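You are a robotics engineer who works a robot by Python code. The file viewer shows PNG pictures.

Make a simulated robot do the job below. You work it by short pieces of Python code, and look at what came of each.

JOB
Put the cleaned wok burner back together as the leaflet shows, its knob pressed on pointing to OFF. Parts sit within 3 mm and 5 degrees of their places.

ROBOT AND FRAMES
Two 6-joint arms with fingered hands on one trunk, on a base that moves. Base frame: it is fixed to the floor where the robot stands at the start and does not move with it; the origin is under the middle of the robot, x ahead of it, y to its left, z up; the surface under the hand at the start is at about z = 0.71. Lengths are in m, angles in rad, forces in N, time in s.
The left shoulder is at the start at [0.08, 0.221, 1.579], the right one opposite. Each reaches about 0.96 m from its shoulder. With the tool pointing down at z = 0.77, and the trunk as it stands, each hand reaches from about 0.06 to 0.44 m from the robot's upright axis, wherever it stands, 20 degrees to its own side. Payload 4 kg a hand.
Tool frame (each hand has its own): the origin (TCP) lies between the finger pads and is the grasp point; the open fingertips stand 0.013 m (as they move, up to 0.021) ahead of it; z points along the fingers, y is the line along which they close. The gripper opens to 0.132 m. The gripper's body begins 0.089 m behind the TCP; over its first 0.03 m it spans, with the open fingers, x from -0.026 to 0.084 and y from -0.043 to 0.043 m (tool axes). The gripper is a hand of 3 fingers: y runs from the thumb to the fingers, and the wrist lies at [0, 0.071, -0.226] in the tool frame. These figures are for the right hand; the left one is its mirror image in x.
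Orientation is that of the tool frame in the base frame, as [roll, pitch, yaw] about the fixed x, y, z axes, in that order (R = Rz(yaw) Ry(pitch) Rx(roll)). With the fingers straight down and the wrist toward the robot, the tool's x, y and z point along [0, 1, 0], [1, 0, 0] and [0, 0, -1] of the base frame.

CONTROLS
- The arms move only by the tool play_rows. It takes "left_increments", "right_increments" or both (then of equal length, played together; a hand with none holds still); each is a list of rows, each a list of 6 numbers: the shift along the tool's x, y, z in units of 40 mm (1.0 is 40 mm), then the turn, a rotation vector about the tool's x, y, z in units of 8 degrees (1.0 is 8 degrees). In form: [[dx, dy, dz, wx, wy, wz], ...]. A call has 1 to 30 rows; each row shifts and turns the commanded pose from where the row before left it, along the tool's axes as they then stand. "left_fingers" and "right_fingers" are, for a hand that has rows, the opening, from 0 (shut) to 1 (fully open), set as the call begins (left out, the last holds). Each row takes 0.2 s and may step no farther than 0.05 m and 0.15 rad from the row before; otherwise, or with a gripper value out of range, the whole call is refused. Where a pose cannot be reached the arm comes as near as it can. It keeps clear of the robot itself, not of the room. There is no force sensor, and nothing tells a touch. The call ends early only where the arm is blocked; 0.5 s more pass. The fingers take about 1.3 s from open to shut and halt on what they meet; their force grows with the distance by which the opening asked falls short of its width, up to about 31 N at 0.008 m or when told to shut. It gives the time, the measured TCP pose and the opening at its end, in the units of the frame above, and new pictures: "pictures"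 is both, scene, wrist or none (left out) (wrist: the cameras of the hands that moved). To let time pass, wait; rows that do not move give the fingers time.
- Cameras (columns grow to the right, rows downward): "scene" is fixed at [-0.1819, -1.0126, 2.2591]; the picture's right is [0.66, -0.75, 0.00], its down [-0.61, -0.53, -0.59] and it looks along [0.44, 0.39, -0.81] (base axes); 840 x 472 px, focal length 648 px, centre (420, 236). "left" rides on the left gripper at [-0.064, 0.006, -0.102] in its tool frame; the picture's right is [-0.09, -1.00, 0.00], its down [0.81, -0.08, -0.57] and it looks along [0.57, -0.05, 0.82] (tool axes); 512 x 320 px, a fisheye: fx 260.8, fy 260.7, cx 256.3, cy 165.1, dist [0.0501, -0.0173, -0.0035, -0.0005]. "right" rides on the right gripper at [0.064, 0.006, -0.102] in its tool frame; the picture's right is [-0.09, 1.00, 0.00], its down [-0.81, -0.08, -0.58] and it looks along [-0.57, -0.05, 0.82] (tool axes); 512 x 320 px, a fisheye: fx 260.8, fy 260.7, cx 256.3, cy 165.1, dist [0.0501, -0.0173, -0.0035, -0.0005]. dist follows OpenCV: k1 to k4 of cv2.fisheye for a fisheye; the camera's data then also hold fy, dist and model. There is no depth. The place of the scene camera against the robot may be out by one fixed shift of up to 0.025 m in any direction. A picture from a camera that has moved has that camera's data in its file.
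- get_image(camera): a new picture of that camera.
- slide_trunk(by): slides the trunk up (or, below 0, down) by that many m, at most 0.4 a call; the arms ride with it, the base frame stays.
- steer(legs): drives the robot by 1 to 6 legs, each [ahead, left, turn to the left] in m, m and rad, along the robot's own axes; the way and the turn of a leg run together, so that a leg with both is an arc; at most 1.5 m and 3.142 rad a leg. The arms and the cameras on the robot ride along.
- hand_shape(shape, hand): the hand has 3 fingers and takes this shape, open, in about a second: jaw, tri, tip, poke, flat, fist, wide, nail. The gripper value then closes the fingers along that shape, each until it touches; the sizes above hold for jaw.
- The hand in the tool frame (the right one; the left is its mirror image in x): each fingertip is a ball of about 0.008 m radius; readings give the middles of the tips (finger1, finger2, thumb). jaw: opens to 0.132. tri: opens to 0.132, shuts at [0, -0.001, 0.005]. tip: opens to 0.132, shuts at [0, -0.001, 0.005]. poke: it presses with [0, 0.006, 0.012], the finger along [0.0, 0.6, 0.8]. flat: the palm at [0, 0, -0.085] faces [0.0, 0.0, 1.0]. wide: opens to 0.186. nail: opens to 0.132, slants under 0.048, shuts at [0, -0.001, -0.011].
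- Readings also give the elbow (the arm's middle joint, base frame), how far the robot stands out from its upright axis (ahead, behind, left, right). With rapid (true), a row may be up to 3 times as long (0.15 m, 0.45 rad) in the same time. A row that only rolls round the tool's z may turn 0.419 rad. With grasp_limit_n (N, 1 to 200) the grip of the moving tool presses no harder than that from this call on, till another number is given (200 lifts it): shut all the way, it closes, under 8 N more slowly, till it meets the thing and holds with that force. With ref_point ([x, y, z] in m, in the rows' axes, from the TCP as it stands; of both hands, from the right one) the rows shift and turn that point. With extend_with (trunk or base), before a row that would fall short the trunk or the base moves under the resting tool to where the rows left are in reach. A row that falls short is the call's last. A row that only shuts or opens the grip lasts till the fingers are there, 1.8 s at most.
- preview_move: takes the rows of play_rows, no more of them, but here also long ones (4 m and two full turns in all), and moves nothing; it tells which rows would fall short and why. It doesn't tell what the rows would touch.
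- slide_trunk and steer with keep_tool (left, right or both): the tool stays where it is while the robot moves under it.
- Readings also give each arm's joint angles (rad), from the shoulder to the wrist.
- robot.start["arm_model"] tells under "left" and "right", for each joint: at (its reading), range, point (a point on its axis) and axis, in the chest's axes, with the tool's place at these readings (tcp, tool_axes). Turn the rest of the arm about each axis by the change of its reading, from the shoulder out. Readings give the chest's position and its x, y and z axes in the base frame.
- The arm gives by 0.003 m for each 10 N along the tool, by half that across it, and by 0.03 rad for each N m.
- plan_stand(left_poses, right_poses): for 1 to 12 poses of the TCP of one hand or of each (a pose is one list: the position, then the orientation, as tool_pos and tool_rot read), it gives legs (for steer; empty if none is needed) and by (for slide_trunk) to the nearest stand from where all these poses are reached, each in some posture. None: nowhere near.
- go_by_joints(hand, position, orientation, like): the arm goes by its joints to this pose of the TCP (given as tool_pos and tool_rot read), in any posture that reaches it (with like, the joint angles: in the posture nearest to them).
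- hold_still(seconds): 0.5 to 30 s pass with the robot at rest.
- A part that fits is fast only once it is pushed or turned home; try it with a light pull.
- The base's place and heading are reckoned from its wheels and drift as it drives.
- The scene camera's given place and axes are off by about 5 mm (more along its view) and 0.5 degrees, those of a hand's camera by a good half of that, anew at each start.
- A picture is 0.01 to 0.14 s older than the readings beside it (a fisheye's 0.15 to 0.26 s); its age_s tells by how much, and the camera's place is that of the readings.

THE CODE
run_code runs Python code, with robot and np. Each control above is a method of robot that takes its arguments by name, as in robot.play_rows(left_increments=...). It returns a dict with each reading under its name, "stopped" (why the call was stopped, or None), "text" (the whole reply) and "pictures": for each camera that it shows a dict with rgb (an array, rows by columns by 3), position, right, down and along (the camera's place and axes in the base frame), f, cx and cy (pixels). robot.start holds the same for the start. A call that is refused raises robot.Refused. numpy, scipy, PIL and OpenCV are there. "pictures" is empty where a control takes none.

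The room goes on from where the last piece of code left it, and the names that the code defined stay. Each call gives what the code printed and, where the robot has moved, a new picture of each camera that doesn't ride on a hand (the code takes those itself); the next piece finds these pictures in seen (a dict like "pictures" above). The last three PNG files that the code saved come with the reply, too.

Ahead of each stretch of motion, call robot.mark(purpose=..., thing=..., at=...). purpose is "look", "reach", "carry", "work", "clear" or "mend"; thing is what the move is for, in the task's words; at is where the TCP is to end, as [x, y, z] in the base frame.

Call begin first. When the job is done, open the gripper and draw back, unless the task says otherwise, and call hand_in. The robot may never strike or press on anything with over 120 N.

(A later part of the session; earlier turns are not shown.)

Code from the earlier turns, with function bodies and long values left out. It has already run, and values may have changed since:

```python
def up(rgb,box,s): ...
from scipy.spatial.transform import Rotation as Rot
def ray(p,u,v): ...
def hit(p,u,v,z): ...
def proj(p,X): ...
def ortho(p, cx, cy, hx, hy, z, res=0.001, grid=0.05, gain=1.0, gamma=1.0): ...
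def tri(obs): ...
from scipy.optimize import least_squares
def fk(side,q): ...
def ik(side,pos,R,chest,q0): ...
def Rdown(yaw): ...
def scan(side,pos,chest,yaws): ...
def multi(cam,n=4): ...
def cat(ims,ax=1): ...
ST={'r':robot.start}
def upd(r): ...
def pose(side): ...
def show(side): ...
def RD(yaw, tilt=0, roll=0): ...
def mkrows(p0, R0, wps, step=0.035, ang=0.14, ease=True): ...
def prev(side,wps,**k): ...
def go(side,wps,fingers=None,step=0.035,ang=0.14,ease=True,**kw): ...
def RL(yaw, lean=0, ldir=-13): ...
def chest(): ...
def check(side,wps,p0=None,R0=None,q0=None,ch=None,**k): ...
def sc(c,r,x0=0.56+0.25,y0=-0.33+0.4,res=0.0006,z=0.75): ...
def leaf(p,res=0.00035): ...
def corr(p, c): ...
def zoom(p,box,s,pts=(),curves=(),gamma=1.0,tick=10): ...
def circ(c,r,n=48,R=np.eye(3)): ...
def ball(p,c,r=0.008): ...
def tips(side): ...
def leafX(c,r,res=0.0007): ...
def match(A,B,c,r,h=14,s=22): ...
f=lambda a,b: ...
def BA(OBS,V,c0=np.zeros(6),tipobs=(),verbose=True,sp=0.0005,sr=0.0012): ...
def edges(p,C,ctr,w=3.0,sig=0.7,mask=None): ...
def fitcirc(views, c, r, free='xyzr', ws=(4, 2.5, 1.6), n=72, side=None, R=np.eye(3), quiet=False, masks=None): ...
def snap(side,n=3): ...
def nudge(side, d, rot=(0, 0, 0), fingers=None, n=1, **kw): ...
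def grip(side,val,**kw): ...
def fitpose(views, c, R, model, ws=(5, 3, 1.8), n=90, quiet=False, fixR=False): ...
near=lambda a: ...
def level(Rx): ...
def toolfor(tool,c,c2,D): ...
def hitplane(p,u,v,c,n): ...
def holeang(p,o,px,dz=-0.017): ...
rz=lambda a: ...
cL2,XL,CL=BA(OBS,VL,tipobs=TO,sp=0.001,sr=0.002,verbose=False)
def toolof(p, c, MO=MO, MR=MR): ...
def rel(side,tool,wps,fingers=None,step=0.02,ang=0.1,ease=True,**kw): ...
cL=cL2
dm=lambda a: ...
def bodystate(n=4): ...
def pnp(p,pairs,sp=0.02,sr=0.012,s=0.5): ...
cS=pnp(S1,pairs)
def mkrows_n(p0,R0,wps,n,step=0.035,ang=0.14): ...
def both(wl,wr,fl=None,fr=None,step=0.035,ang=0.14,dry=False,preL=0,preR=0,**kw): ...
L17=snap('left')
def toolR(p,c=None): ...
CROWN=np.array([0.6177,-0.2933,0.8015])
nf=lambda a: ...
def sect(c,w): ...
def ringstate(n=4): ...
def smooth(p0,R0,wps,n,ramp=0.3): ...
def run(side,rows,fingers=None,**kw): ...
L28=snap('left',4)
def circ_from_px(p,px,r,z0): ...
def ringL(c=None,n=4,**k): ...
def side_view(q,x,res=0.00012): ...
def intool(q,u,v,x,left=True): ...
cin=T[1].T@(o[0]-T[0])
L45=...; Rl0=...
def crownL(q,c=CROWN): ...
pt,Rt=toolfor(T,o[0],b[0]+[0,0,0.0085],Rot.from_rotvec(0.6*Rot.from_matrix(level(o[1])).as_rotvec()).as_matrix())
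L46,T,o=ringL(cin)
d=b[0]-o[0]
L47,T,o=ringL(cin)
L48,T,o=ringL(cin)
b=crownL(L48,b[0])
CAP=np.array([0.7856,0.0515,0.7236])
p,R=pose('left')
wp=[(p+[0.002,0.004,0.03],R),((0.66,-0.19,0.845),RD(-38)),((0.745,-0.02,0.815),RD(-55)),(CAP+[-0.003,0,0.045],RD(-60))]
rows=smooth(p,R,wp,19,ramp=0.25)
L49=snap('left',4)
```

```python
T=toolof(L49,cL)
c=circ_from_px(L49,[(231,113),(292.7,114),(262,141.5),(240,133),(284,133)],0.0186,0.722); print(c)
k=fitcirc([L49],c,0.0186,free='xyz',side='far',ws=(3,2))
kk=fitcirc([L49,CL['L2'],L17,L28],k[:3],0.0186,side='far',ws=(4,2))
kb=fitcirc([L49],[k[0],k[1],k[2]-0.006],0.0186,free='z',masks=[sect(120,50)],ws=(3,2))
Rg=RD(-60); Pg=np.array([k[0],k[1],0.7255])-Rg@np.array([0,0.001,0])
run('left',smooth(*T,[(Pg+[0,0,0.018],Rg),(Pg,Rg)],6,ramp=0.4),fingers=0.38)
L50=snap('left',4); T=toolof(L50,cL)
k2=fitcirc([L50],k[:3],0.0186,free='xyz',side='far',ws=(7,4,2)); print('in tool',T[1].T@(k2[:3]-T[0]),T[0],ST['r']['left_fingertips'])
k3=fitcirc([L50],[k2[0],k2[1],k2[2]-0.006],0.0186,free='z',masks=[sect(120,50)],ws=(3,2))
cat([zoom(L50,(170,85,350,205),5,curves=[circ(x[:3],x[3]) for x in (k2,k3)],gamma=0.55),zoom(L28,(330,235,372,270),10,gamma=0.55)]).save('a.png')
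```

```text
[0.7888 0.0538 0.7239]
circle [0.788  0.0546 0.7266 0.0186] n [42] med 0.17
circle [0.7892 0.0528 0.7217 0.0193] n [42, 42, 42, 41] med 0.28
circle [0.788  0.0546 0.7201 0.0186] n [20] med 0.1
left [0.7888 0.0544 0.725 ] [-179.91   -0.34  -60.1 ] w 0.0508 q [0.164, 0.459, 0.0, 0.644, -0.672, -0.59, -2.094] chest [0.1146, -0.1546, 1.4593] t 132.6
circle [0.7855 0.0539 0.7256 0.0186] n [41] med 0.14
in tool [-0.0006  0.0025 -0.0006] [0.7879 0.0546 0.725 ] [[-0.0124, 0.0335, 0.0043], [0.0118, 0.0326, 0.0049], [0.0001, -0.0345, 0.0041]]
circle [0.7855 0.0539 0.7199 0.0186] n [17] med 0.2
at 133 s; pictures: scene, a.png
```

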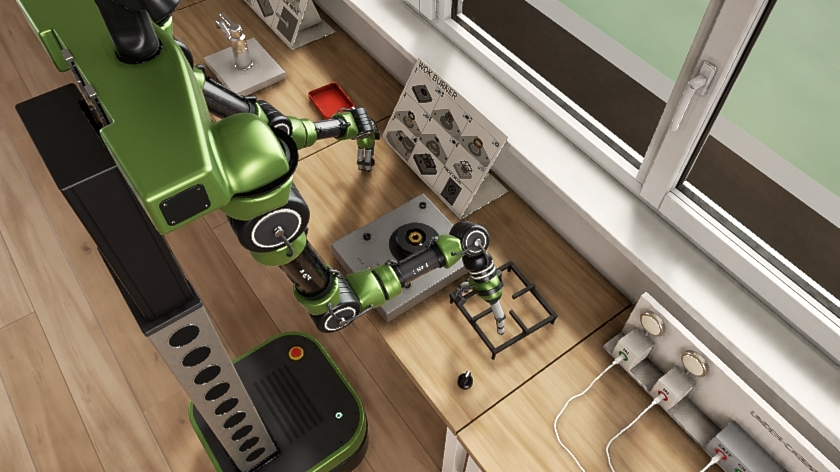

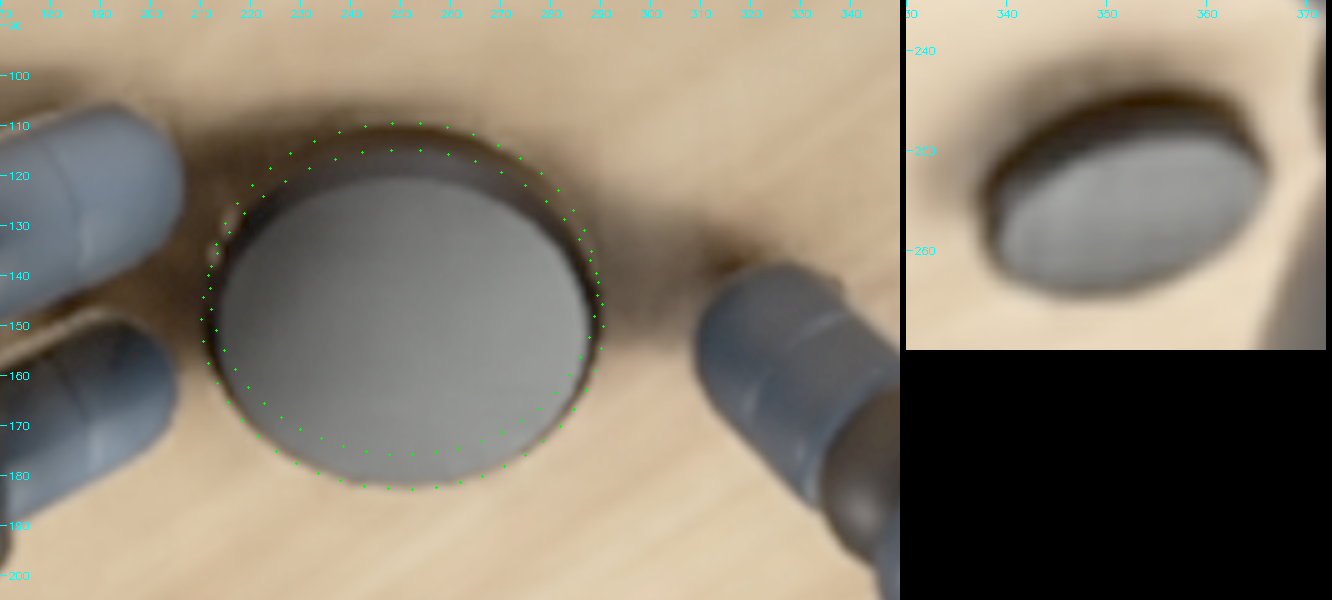

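```python
upd(robot.play_rows(left_increments=[[0,0.0014/0.04,0,0,0,0]]+[[0.]*6]*6,left_fingers=0.15,grasp_limit_n=7)); show('left'); print(ST['r']['left_fingertips'])
Rl0=rz(120)
capM=[(0,0.019,sect(180,55)),(-0.0055,0.019,sect(0,40)),(0.0022,0.0168,sect(0,60))]
def capL(c,n=4,**k):
    q=snap('left',n); T=toolof(q,cL); o=fitpose([q],T[0]+T[1]@c,Rl0,capM,ws=(5,3,1.6),fixR=True); print('cap in tool',T[1].T@(o[0]-T[0]),ST['r']['left_fingertips']); return q,T,o
L51,T,o=capL(np.array([0.0005,0.001,0.0015])); cin=T[1].T@(o[0]-T[0])
robot.mark(purpose='carry',thing='small inner cap',at=[0.618,-0.293,0.812])
run('left',smooth(*T,[(T[0]+[-0.002,-0.004,0.022],T[1])],5,ramp=0.4))
L52,T,o2=capL(cin)
cat([zoom(q,(170,85,340,205),3.8,curves=x[2],gamma=0.55) for q,x in ((L51,o),(L52,o2))]).save('a.png')
```

```text
left [0.7873 0.0538 0.726 ] [-179.91   -0.34  -60.1 ] w 0.0343 q [0.162, 0.452, 0.0, 0.66, -0.665, -0.597, -2.101] chest [0.1146, -0.1546, 1.4593] t 134.1
[[-0.012, 0.0243, 0.0049], [0.012, 0.0236, 0.006], [-0.0001, -0.0246, 0.0041]]
pose [0.7861 0.0549 0.7253] axis [0. 0. 1.] tilt deg 0.0 med 0.22 75
cap in tool [-0.0004  0.0004  0.0015] [[-0.012, 0.0243, 0.0049], [0.012, 0.0236, 0.006], [-0.0001, -0.0246, 0.0041]]
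left [0.7852 0.0481 0.7482] [-179.79   -0.34  -60.1 ] w 0.0339 q [0.154, 0.386, 0.0, 0.841, -0.581, -0.696, -2.203] chest [0.1145, -0.1546, 1.4593] t 135.5
pose [0.785  0.0491 0.7456] axis [-0.  0.  1.] tilt deg 0.0 med 0.21 77
cap in tool [-0.0003  0.0004  0.0019] [[-0.012, 0.0243, 0.0049], [0.012, 0.0236, 0.006], [-0.0001, -0.0246, 0.0041]]
at 136 s; pictures: scene, a.png
```

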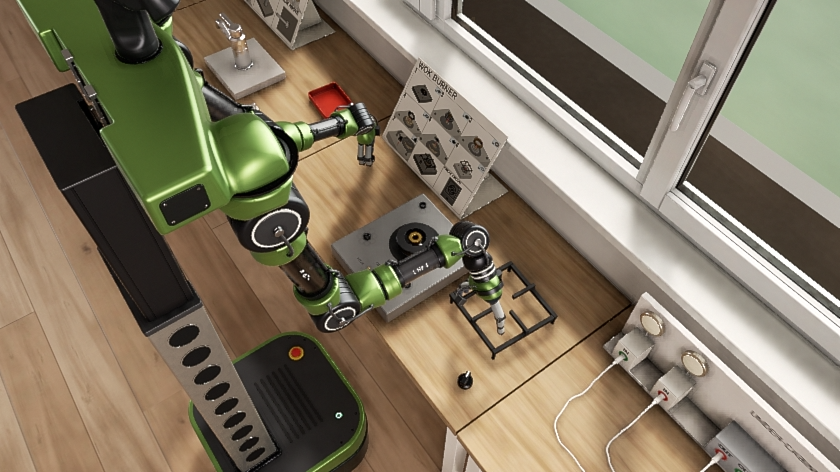

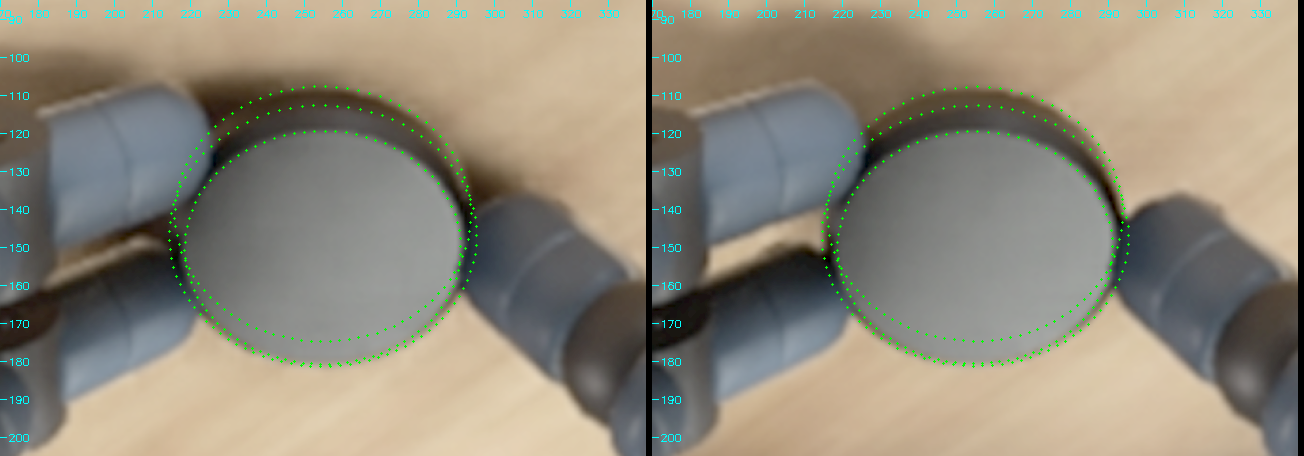

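```python
cin=T[1].T@(o2[0]-T[0])
Rt=RD(-45); tgt=np.array([0.6185,-0.293,0.826])-Rt@cin
run('left',smooth(*T,[((0.765,0.0,0.785),RD(-58)),((0.71,-0.11,0.825),RD(-53)),((0.645,-0.24,0.833),RD(-47)),(tgt,Rt)],18,ramp=0.3))
Rl0=rz(135)
L53,T,o=capL(cin)
RB=np.array([-0.0001,-0.0008,0.0012])
def burnerL(q,c):
    m=[(0.0012-0.0017,0.0529,lambda a:sect(180,40)(a)|sect(0,70)(a)),(0.0012,0.0306,sect(0,60))]
    r_=fitpose([q],c+[RB[0],RB[1],0],Rl0,m,ws=(6,4,2,1.5),fixR=True)
    d_=fitcirc([q],c-[0,0,0.0313],0.0742,free='xyz',masks=[lambda a:sect(135,85)(a)|sect(-45,35)(a)],n=144,ws=(6,3,2))
    k_=fitcirc([q],r_[0]-[RB[0],RB[1],0],0.0169,free='xy',masks=[sect(135,60)],ws=(3,2))
    return r_[0]-[RB[0],RB[1],0],d_[:3]+[0,-0.0006,0.0313],k_[:3],r_[2]+[circ(d_[:3],d_[3]),circ(k_[:3],k_[3])]
e=burnerL(L53,np.array([0.6185,-0.293,0.802])); print('cap-crown by ring/dish/crown',[((o[0]-x)*1e3).round(1) for x in e[:3]])
zoom(L53,(120,0,400,240),4,curves=o[2]+e[3],gamma=0.6,tick=20).save('a.png')
```

```text
left [ 0.6203 -0.2935  0.8282] [-179.91    0.34  -44.98] w 0.0202 q [-0.646, 0.382, 0.0, 1.094, -0.695, -1.55, -1.452] chest [0.1138, -0.1546, 1.4596] t 140.6
pose [ 0.6181 -0.2956  0.8294] axis [ 0. -0.  1.] tilt deg 0.0 med 0.69 52
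cap in tool [0.0006 0.0024 0.0005] [[-0.012, 0.0182, 0.005], [0.0119, 0.0181, 0.0051], [0.0007, -0.0174, 0.0039]]
pose [ 0.6185 -0.2948  0.802 ] axis [ 0. -0.  1.] tilt deg 0.0 med 0.28 77
circle [ 0.6198 -0.2949  0.7759  0.0742] n [73] med 0.53
circle [ 0.6185 -0.2941  0.802   0.0169] n [23] med 0.18
cap-crown by ring/dish/crown [array([-0.5, -1.6, 27.4]), array([-1.7, -0.1, 22.2]), array([-0.5, -1.5, 27.4])]
at 141 s; pictures: scene, a.png
```

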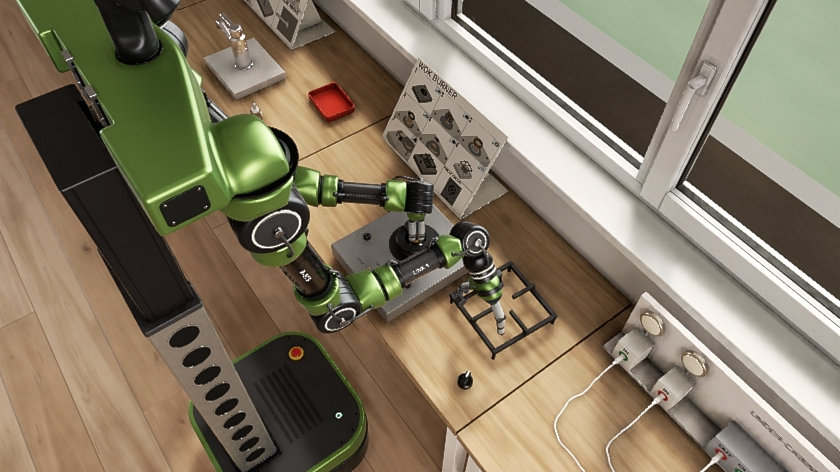

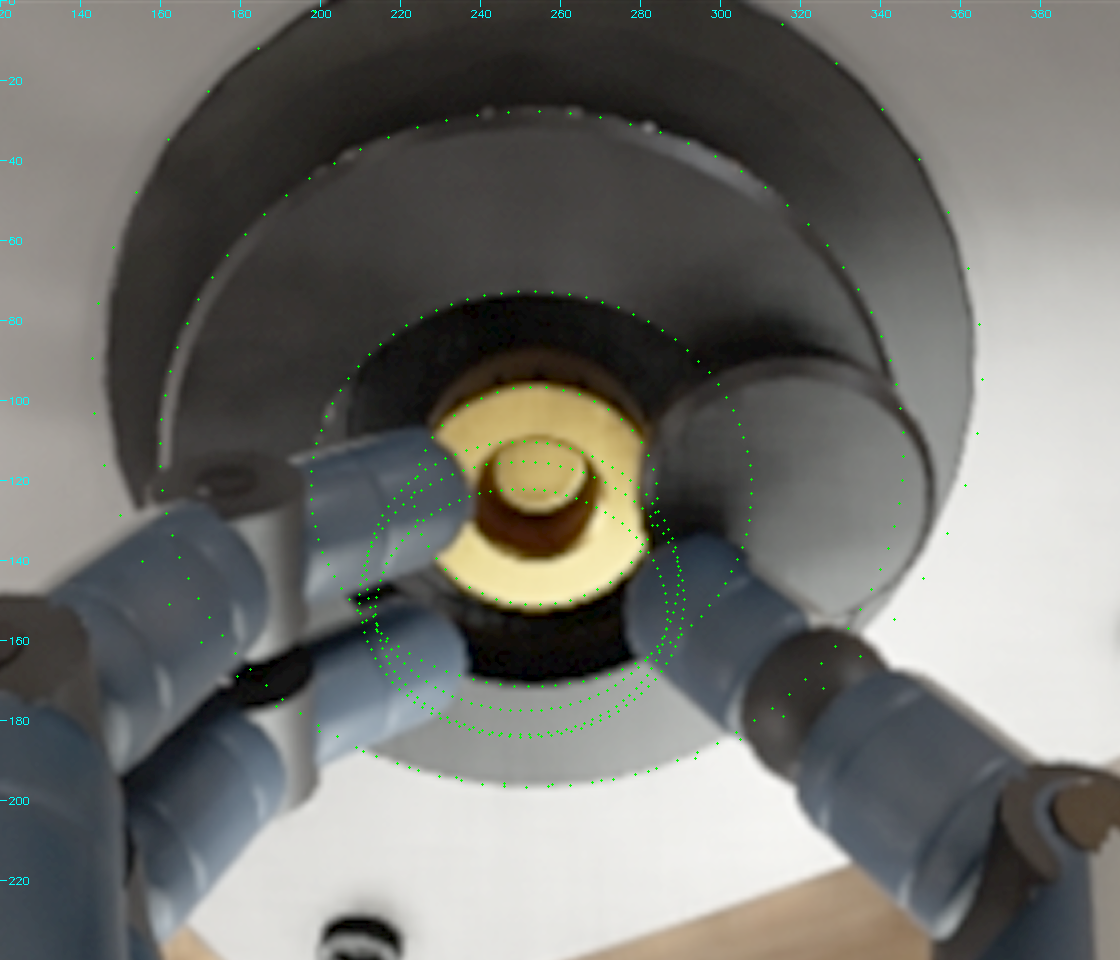

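```python
L54=snap('left',6); T=toolof(L54,cL)
S5=corr(multi('scene',6),cS); R13=snap('right',4)
cat([zoom(L54,(268,75,368,175),9,gamma=0.5),zoom(S5,(395,215,440,260),9,gamma=0.5)]).save('a.png')
px=[(280.3,120),(285,103),(300,92.5),(319,88.7),(340,96),(351,112),(353.3,126),(350,140),(341,151)]
for r_ in (0.0186,0.019,0.0195): 
    c=circ_from_px(L54,px,r_,0.815); print(r_,c,T[1].T@(c-T[0]))
print(T[0],ST['r']['left_fingertips'])
```

```text
0.0186 [ 0.6287 -0.2649  0.8258] [-0.0135 -0.0268  0.0041]
0.019 [ 0.63   -0.2651  0.8236] [-0.0124 -0.0275  0.0064]
0.0195 [ 0.6316 -0.2655  0.8207] [-0.011  -0.0284  0.0093]
[ 0.6193 -0.2934  0.8299] [[-0.012, 0.0182, 0.005], [0.0119, 0.0181, 0.0051], [0.0007, -0.0174, 0.0039]]
at 141 s; pictures: a.png
```

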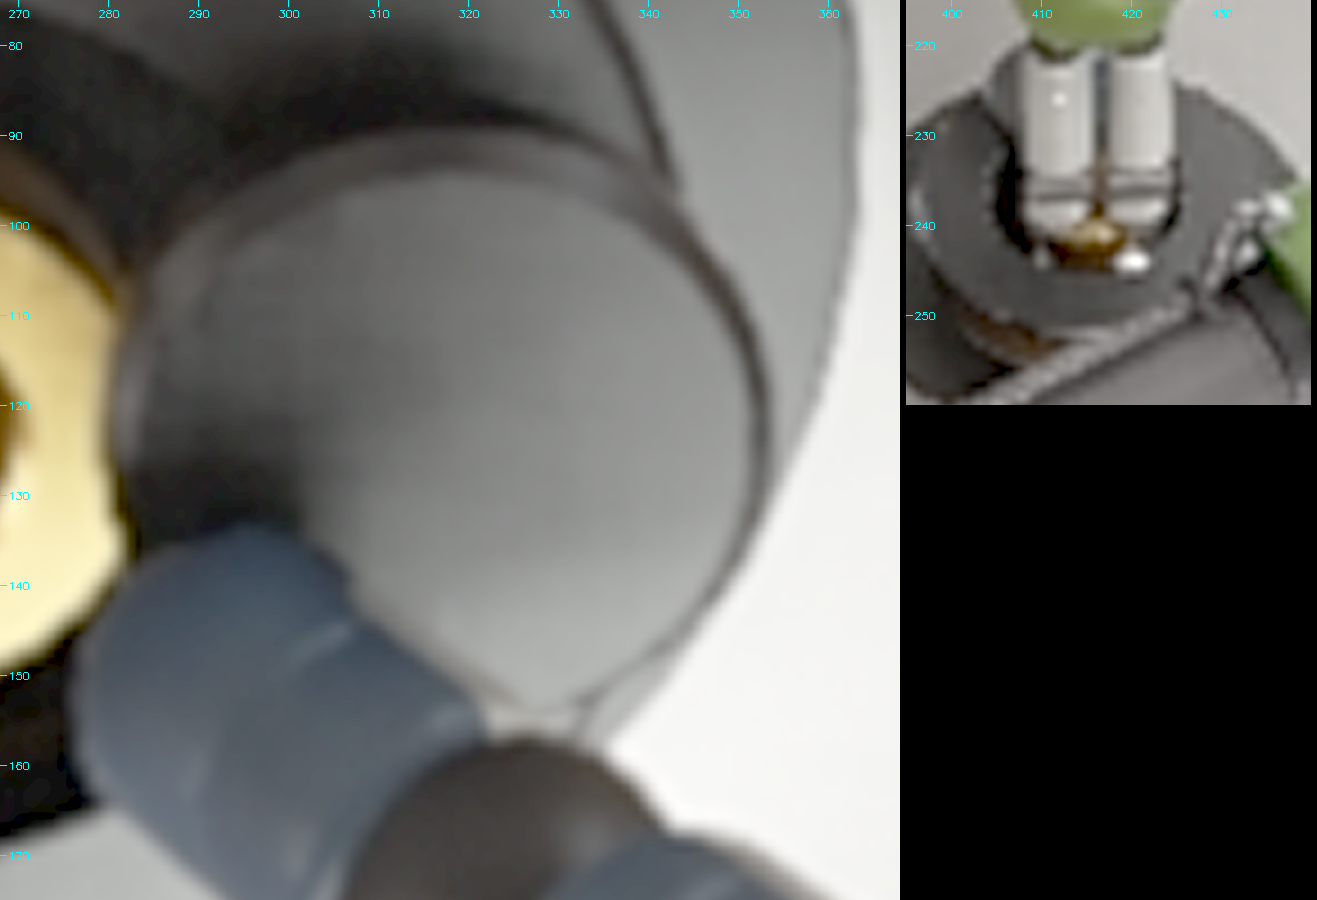

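```python
top=[(283,118),(287,106),(298,97.5),(318,94),(335,98),(346,109),(351.3,125),(348,139),(339,149.5),(329,154)]
def fit5(p,px,r,c0,a0):
    def res(x):
        n_=Rot.from_rotvec([x[3],x[4],0]).apply([0,0,1]); return [(np.linalg.norm(hitplane(p,u,v,x[:3],n_)-x[:3])-r)*1e3 for u,v in px]
    s=least_squares(res,np.r_[c0,a0],x_scale=[.001,.001,.001,.02,.02]); n_=Rot.from_rotvec([s.x[3],s.x[4],0]).apply([0,0,1])
    return s.x[:3],n_,np.abs(s.fun).max()
cc=np.array([0.6185,-0.2941,0.802])
for a0 in ([0,0],[0.3,-0.2],[-0.3,0.2],[0.3,0.3],[-0.5,-0.5]):
    c,n_,e_=fit5(L54,top,0.0168,[0.632,-0.265,0.818],a0); print('rel crown mm',((c-cc)*1e3).round(1),'n',n_,'tilt',np.degrees(np.arccos(n_[2])).round(1),'dir',np.degrees(np.arctan2(n_[1],n_[0])).round(0),'err',round(e_,2),'in tool',T[1].T@(c-T[0]))
# top face radius check in the earlier held view
print(fitcirc([L52],o2[0]+[0,0,0.0022],0.0168,free='xyr',ws=(2,1.5))[3], o2[0])
cat([zoom(L52,(205,100,305,190),7,gamma=0.5),zoom(R13,(440,60,512,200),5,gamma=0.6)]).save('a.png')
```

```text
rel crown mm [12.  29.3 19.5] n [-0.1583 -0.244   0.9568] tilt 16.9 dir -123.0 err 0.32 in tool [-0.0122 -0.0281  0.0085]
rel crown mm [12.  29.3 19.5] n [-0.1583 -0.244   0.9568] tilt 16.9 dir -123.0 err 0.32 in tool [-0.0122 -0.0281  0.0085]
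rel crown mm [12.  29.3 19.5] n [-0.1583 -0.244   0.9568] tilt 16.9 dir -123.0 err 0.32 in tool [-0.0122 -0.0281  0.0085]
rel crown mm [12.  29.3 19.5] n [-0.1583 -0.244   0.9568] tilt 16.9 dir -123.0 err 0.32 in tool [-0.0122 -0.0281  0.0085]
rel crown mm [10.9 30.5 18.9] n [-0.6943  0.4067  0.5938] tilt 53.6 dir 150.0 err 0.39 in tool [-0.0139 -0.0282  0.009 ]
circle [0.7852 0.049  0.7478 0.0171] n [72] med 0.28
0.017099381773714974 [0.785  0.0491 0.7456]
at 141 s; pictures: a.png
```

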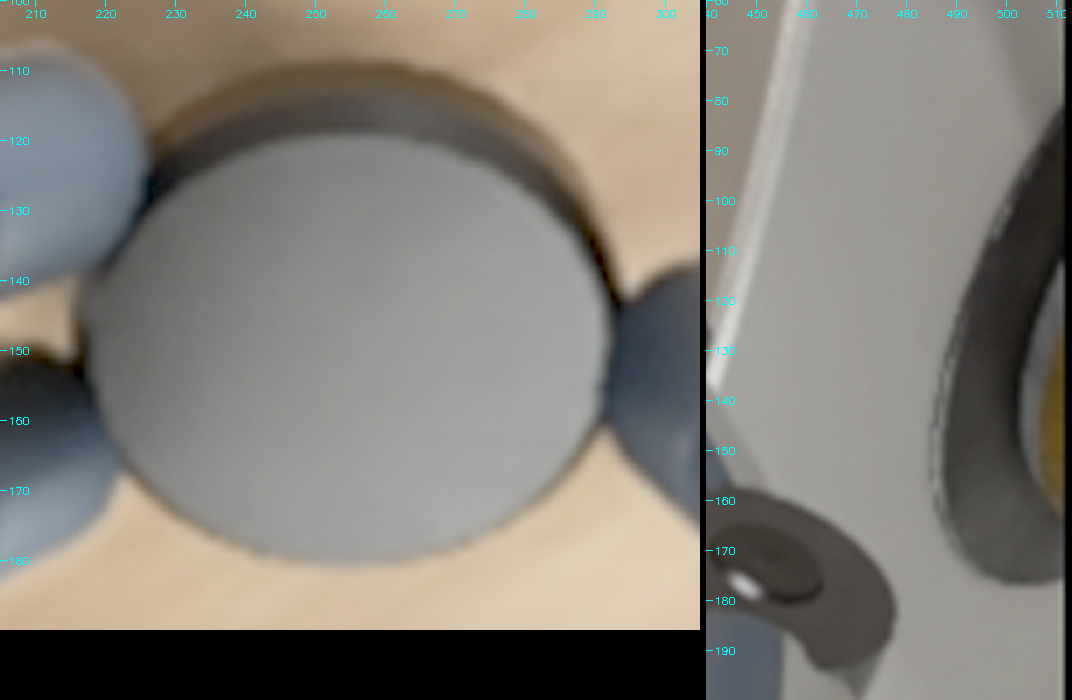

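```python
robot.mark(purpose='mend',thing='small inner cap',at=[0.631,-0.264,0.82])
p,R=T
run('left',smooth(p,R,[(p+[-0.001,-0.001,0.008],R),(p+[0,0.003,0.018],R)],4,ramp=0.4))
run('left',smooth(p+[0,0.003,0.018],R,[(np.array([0.631,-0.264,0.85]),RD(-25))],5,ramp=0.4),fingers=0.42)
L55=snap('left',5); T=toolof(L55,cL)
zoom(L55,(130,20,400,220),4.8,gamma=0.55).save('a.png')
```

```text
left [ 0.6183 -0.2889  0.8448] [179.97   0.34 -44.86] w 0.0207 q [-0.642, 0.36, 0.0, 1.176, -0.695, -1.595, -1.494] chest [0.1141, -0.1544, 1.4595] t 141.8
left [ 0.6318 -0.2637  0.8486] [179.79   0.06 -25.1 ] w 0.0545 q [-0.581, 0.393, 0.0, 1.136, -0.658, -1.763, -1.26] chest [0.1142, -0.1544, 1.4596] t 143.2
at 143 s; pictures: scene, a.png
```

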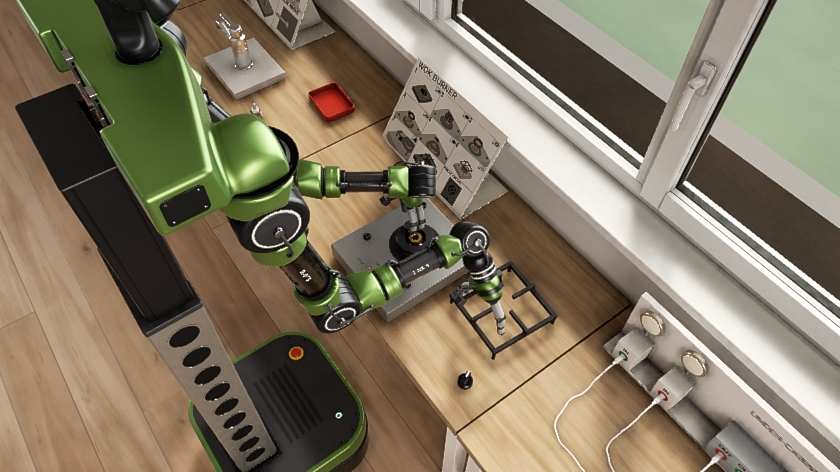

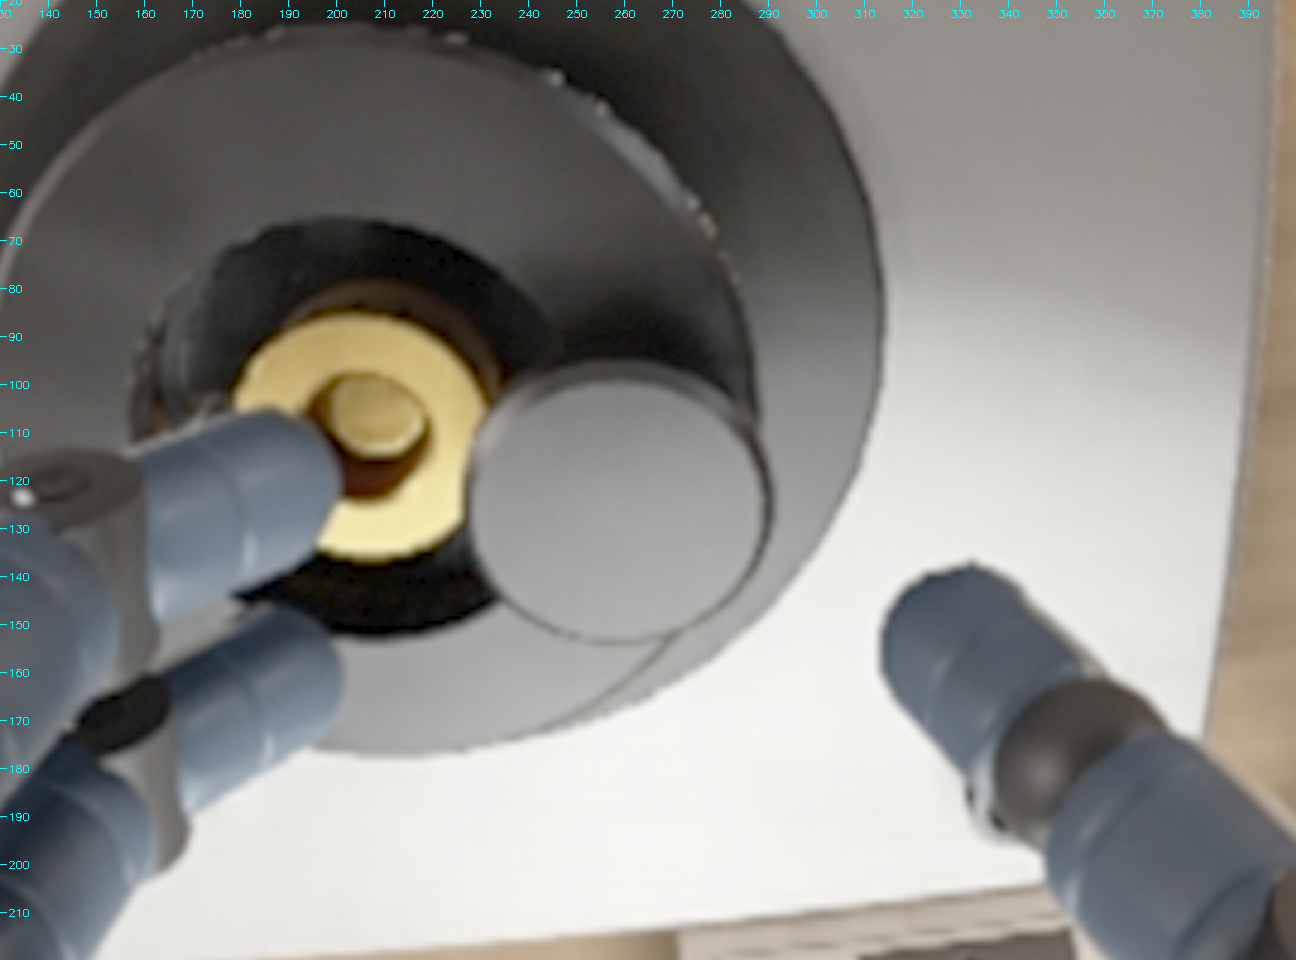

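```python
Rl0=rz(155)
z_=lambda x,y:(130+x/4.8,20+y/4.8)
top=[z_(473,510),z_(490,445),z_(545,395),z_(615,378),z_(690,397),z_(745,447),z_(765,510),z_(745,575),z_(690,622),z_(615,640),z_(535,615),z_(488,565)]
bur=fitpose([L55],[0.6185,-0.2945,0.802],Rl0,[(-0.0005,0.0529,lambda a:sect(180,20)(a)|sect(-10,65)(a)),(0.0012,0.0306,sect(10,50)),(0,0.0169,sect(0,45))],ws=(6,4,2,1.5),fixR=True)
cc=bur[0]
for a0 in ([0,0],[0.3,-0.2]):
    c,n_,e_=fit5(L55,top,0.017,[0.632,-0.265,0.818],a0); print('rel crown mm',((c-cc)*1e3).round(1),'n',n_,'tilt',np.degrees(np.arccos(n_[2])).round(1),'dir',np.degrees(np.arctan2(n_[1],n_[0])).round(0),'err',round(e_,2),'in tool',T[1].T@(c-T[0]))
Rc=level(Rot.align_vectors([n_],[[0,0,1]])[0].as_matrix()).T@Rl0
oc=fitpose([L55],c,Rc,[(0,0.017,lambda a:sect(0,110)(a)),(-0.0022,0.0192,sect(180,110))],ws=(2.5,1.6))
print((oc[0]-cc)*1e3,oc[1][:,2])
zoom(L55,(170,60,320,180),8,curves=oc[2]+bur[2],gamma=0.55).save('a.png')
```

```text
pose [ 0.6205 -0.2934  0.8014] axis [ 0. -0.  1.] tilt deg 0.0 med 0.42 89
rel crown mm [13.  31.4 19.1] n [-0.0226 -0.0299  0.9993] tilt 2.1 dir -127.0 err 0.16 in tool [ 0.0012 -0.0018  0.0282]
rel crown mm [13.  31.4 19.1] n [-0.0226 -0.0299  0.9993] tilt 2.1 dir -127.0 err 0.16 in tool [ 0.0012 -0.0018  0.0282]
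pose [ 0.6345 -0.2624  0.8179] axis [ 0.0315 -0.0422  0.9986] tilt deg 3.02 med 0.19 112
[13.9729 31.0116 16.4886] [ 0.0315 -0.0422  0.9986]
at 143 s; pictures: a.png
```

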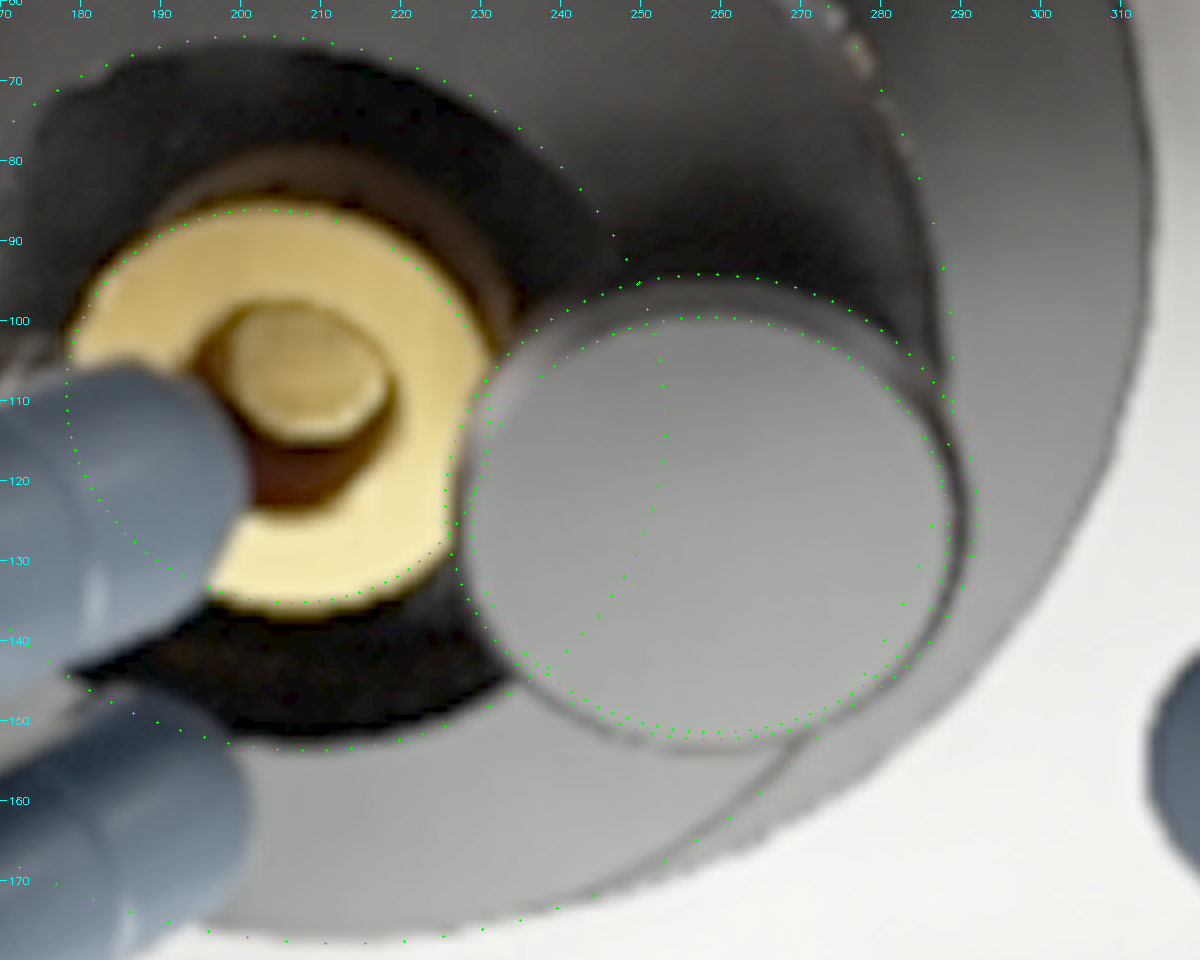

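```python
capc=np.array([0.6340,-0.2622,0.8195])
Rg=RD(-25,0,-1.2); Pg=np.array([capc[0],capc[1],cc[2]+0.0165])-Rg@np.array([0,0.0005,0])
robot.mark(purpose='reach',thing='small inner cap',at=list(Pg))
run('left',smooth(*T,[(Pg+[0,0,0.016],Rg),(Pg,Rg)],6,ramp=0.4),fingers=0.37)
capM=[(0,0.019,sect(180,55)),(0.0022,0.0171,sect(0,75))]
L56,T,o=capL(np.array([0,0,0.0]))
bur=fitpose([L56],cc,Rl0,[(-0.0005,0.0529,lambda a:sect(-10,55)(a)),(0.0012,0.0306,sect(15,40)),(0,0.0169,sect(0,40))],ws=(6,4,2,1.5),fixR=True)
print('cap-crown',(o[0]-bur[0])*1e3,'tcp-crown',(T[0]-bur[0])*1e3)
zoom(L56,(130,20,400,220),4.8,curves=o[2]+bur[2],gamma=0.55).save('a.png')
```

```text
left [ 0.6322 -0.2622  0.8169] [178.88   0.   -24.92] w 0.0497 q [-0.569, 0.414, 0.0, 1.016, -0.635, -1.672, -1.208] chest [0.1142, -0.1544, 1.4596] t 144.9
pose [ 0.6325 -0.2626  0.8168] axis [-0. -0.  1.] tilt deg 0.0 med 0.21 64
cap in tool [ 0.0003  0.002  -0.0002] [[-0.0113, 0.0317, 0.0049], [0.0119, 0.0332, 0.005], [0.0001, -0.0337, 0.0038]]
pose [ 0.6189 -0.2937  0.7997] axis [ 0. -0.  1.] tilt deg 0.0 med 0.31 67
cap-crown [13.5469 31.1409 17.1251] tcp-crown [14.1124 33.0526 16.919 ]
at 145 s; pictures: scene, a.png
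```

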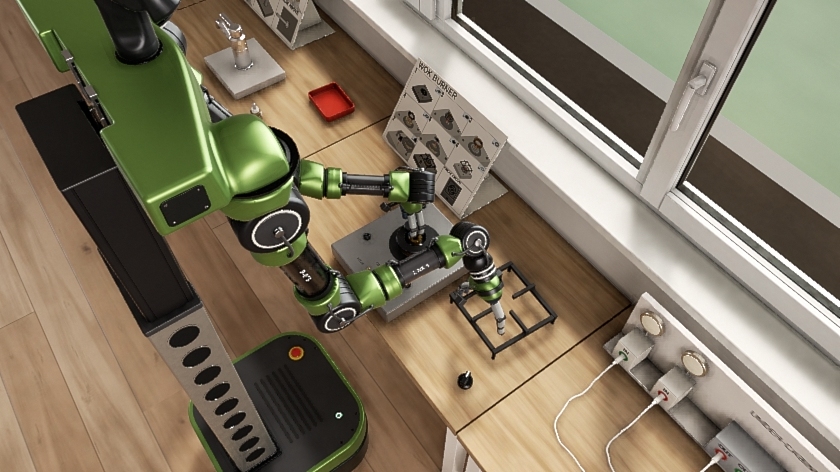

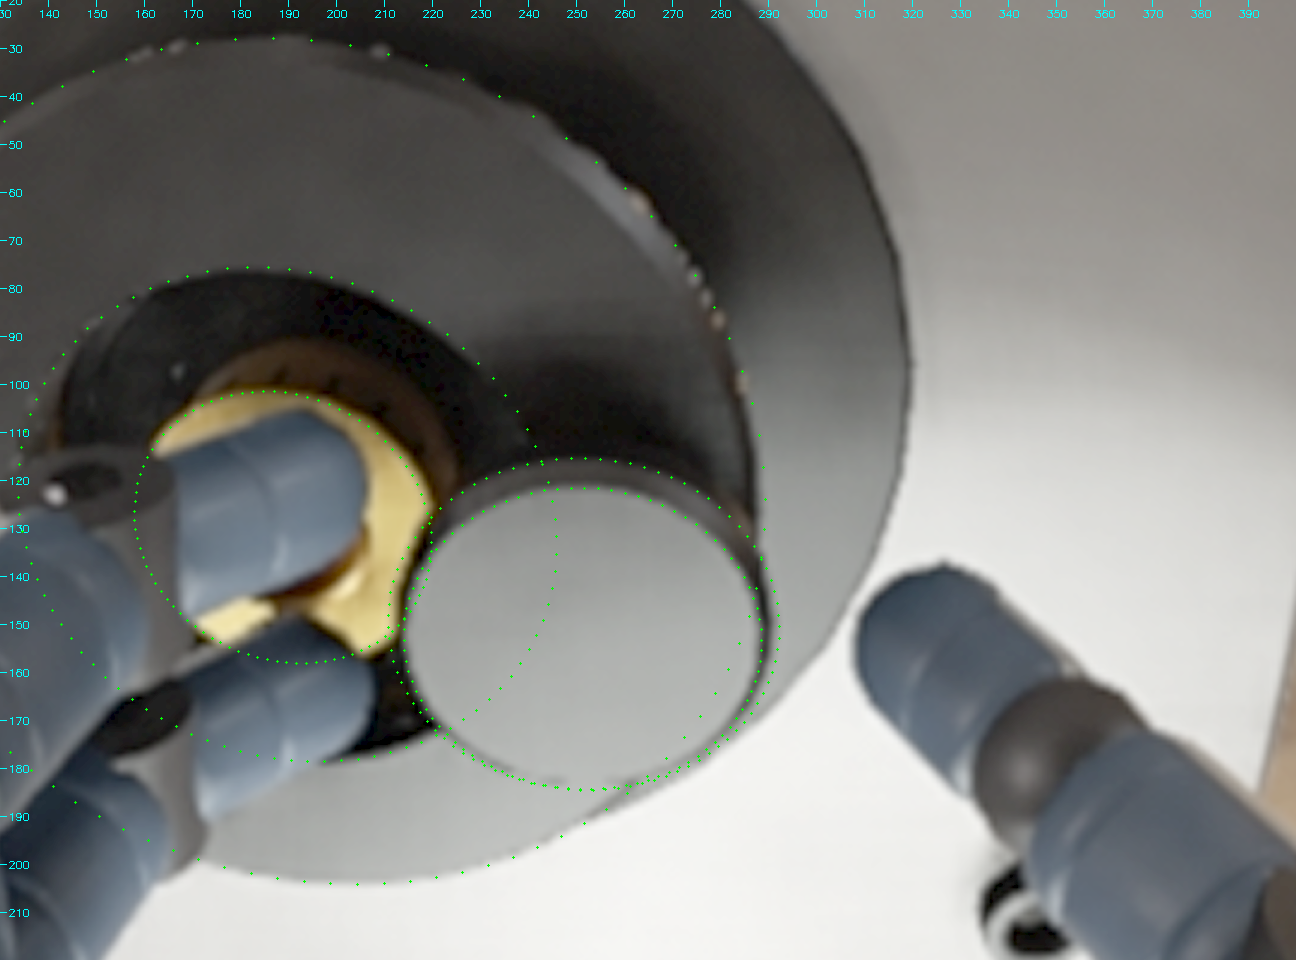

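```python
upd(robot.play_rows(left_increments=[[0,0.001/0.04,0,0,0,0]]+[[0.]*6]*5,left_fingers=0.17,grasp_limit_n=10)); show('left')
L57,T,o=capL(np.array([0,0.0008,0.0])); cin=T[1].T@(o[0]-T[0])
def burL(q,c):
    return fitpose([q],c,Rl0,[(-0.0005,0.0529,lambda a:sect(0,65)(a)|sect(180,25)(a)),(0.0012,0.0306,sect(0,45)),(0,0.0169,sect(0,40))],ws=(6,4,2,1.5),fixR=True)
bur=fitpose([L57],bur[0],Rl0,[(-0.0005,0.0529,lambda a:sect(-10,55)(a)),(0.0012,0.0306,sect(15,40)),(0,0.0169,sect(0,40))],ws=(6,4,2,1.5),fixR=True)
tp=np.array(ST['r']['left_fingertips'])
if abs(tp[0,1]-tp[1,1])<0.004 and ST['r']['left_grip_width']>0.027:
    d=bur[0]-o[0]; d[2]=0
    robot.mark(purpose='carry',thing='small inner cap',at=list(T[0]+d+[0,0,-0.003]))
    run('left',smooth(*T,[(T[0]+[0,0,0.005]+0.1*d,T[1]),(T[0]+d+[0,0,0.005],T[1])],9,ramp=0.35))
    L58,T,o=capL(cin); bur=burL(L58,bur[0]); print('cap-crown',(o[0]-bur[0])*1e3,'tcp-crown',(T[0]-bur[0])*1e3)
    cat([zoom(L57,(190,90,330,200),4.5,gamma=0.55),zoom(L58,(140,20,380,230),3,curves=o[2]+bur[2],gamma=0.55)]).save('a.png')
else: zoom(L57,(130,20,400,220),4.8,curves=o[2]+bur[2],gamma=0.55).save('a.png')
```

```text
left [ 0.6324 -0.2638  0.817 ] [178.88   0.   -24.92] w 0.0327 q [-0.571, 0.414, 0.0, 1.014, -0.635, -1.672, -1.204] chest [0.1143, -0.1545, 1.4596] t 146.6
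pose [ 0.6323 -0.264   0.8175] axis [-0. -0.  1.] tilt deg 0.0 med 0.21 63
cap in tool [ 0.0003  0.0011 -0.0002] [[-0.0118, 0.0239, 0.0045], [0.0117, 0.0249, 0.0053], [0.0, -0.0237, 0.0024]]
pose [ 0.6187 -0.2949  0.8012] axis [ 0. -0.  1.] tilt deg 0.0 med 0.33 69
left [ 0.6192 -0.2937  0.8217] [178.88   0.   -24.92] w 0.0326 q [-0.63, 0.457, 0.0, 0.963, -0.621, -1.702, -1.152] chest [0.1142, -0.1547, 1.4596] t 148.8
pose [ 0.6183 -0.2941  0.8229] axis [-0. -0.  1.] tilt deg 0.0 med 0.2 61
cap in tool [ 0.0002  0.0011 -0.0002] [[-0.0118, 0.0239, 0.0045], [0.0117, 0.0249, 0.0053], [0.0, -0.0237, 0.0024]]
pose [ 0.6181 -0.2957  0.8011] axis [-0. -0.  1.] tilt deg 0.0 med 0.12 83
cap-crown [ 0.1981  1.6203 21.8184] tcp-crown [ 0.4485  2.748  21.5683]
at 149 s; pictures: scene, a.png
```

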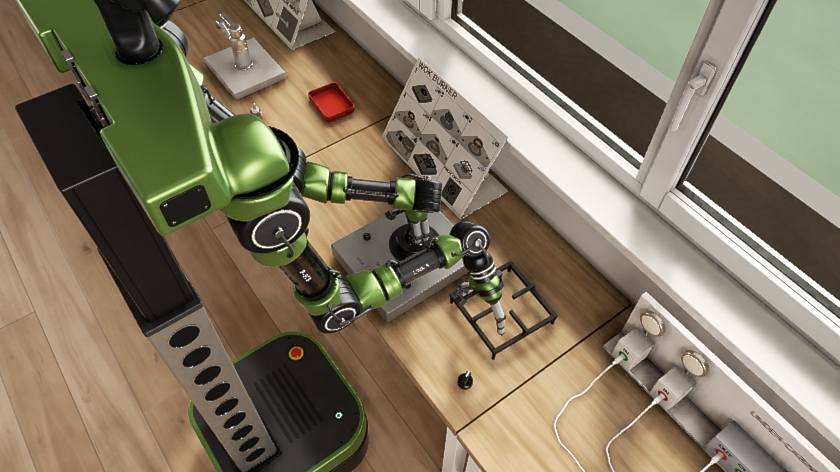

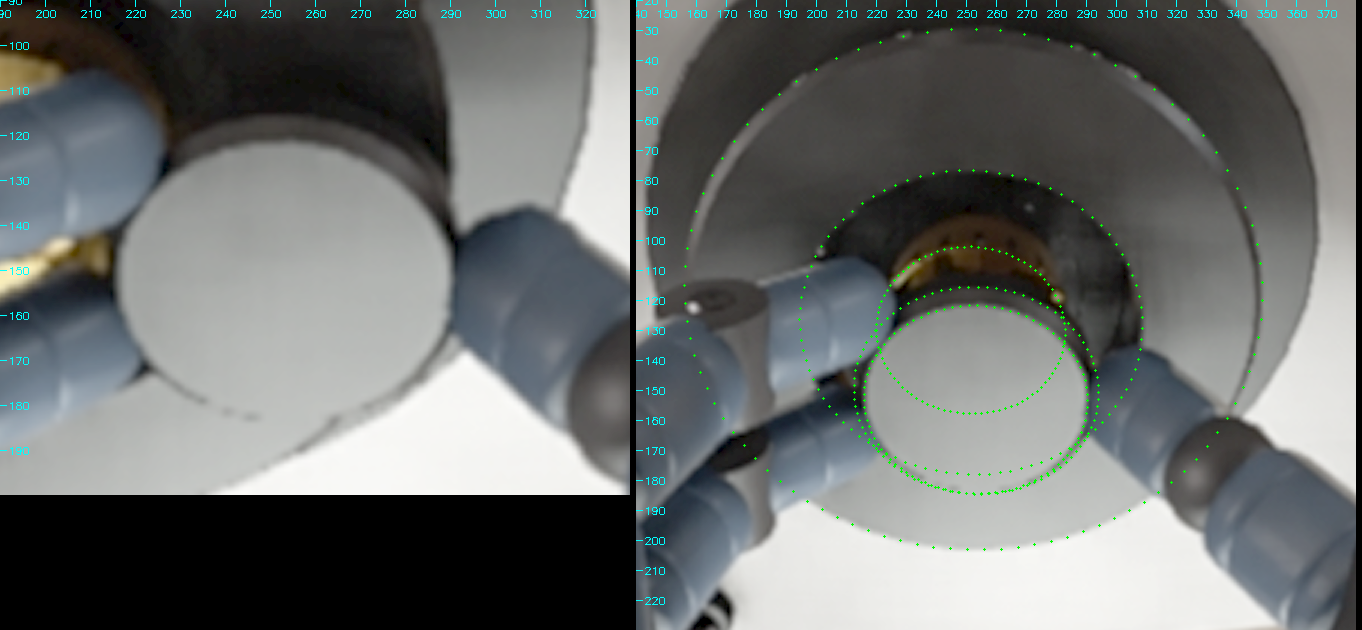

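```python
k_=fitcirc([L58],bur[0]+[0,0.0008,0],0.0169,free='xy',masks=[sect(155,50)],ws=(2.5,1.5),n=144)
d=np.array([-0.0003,-0.0009,0])
rel('left',T,[(T[0]+d+[0,0,-0.002],T[1]),(T[0]+d+[0,0,-0.0088],T[1])],step=0.0023,ease=False)
L59,T,o=capL(cin)
bur=fitpose([L59],bur[0],Rl0,[(-0.0005,0.0529,lambda a:sect(0,65)(a)|sect(180,25)(a)),(0.0012,0.0306,sect(0,45))],ws=(5,3,2,1.5),fixR=True)
print('cap-crown',(o[0]-bur[0]+[-0.0001,-0.0008,0])*1e3,'tcp-crown',(T[0]-bur[0])*1e3)
zoom(L59,(140,20,380,230),4.5,curves=o[2]+bur[2],gamma=0.5).save('a.png')
```

```text
circle [ 0.6179 -0.2959  0.8011  0.0169] n [27] med 0.22
left [ 0.619  -0.2945  0.8144] [178.88   0.   -24.92] w 0.0326 q [-0.632, 0.466, 0.0, 0.923, -0.618, -1.676, -1.133] chest [0.114, -0.1546, 1.4596] t 150.0
  asked [-0.3 -0.9 -8.8] read [-0.2 -0.8 -7.3]
pose [ 0.6202 -0.2956  0.8115] axis [-0. -0.  1.] tilt deg 0.0 med 0.2 66
cap in tool [0.0011 0.001  0.0018] [[-0.0118, 0.0239, 0.0045], [0.0117, 0.0249, 0.0053], [0.0, -0.0237, 0.0024]]
pose [ 0.6198 -0.2941  0.7994] axis [ 0. -0.  1.] tilt deg 0.0 med 0.12 70
cap-crown [ 0.3429 -2.2448 12.135 ] tcp-crown [-0.1342 -0.0608 13.8832]
at 150 s; pictures: scene, a.png
```

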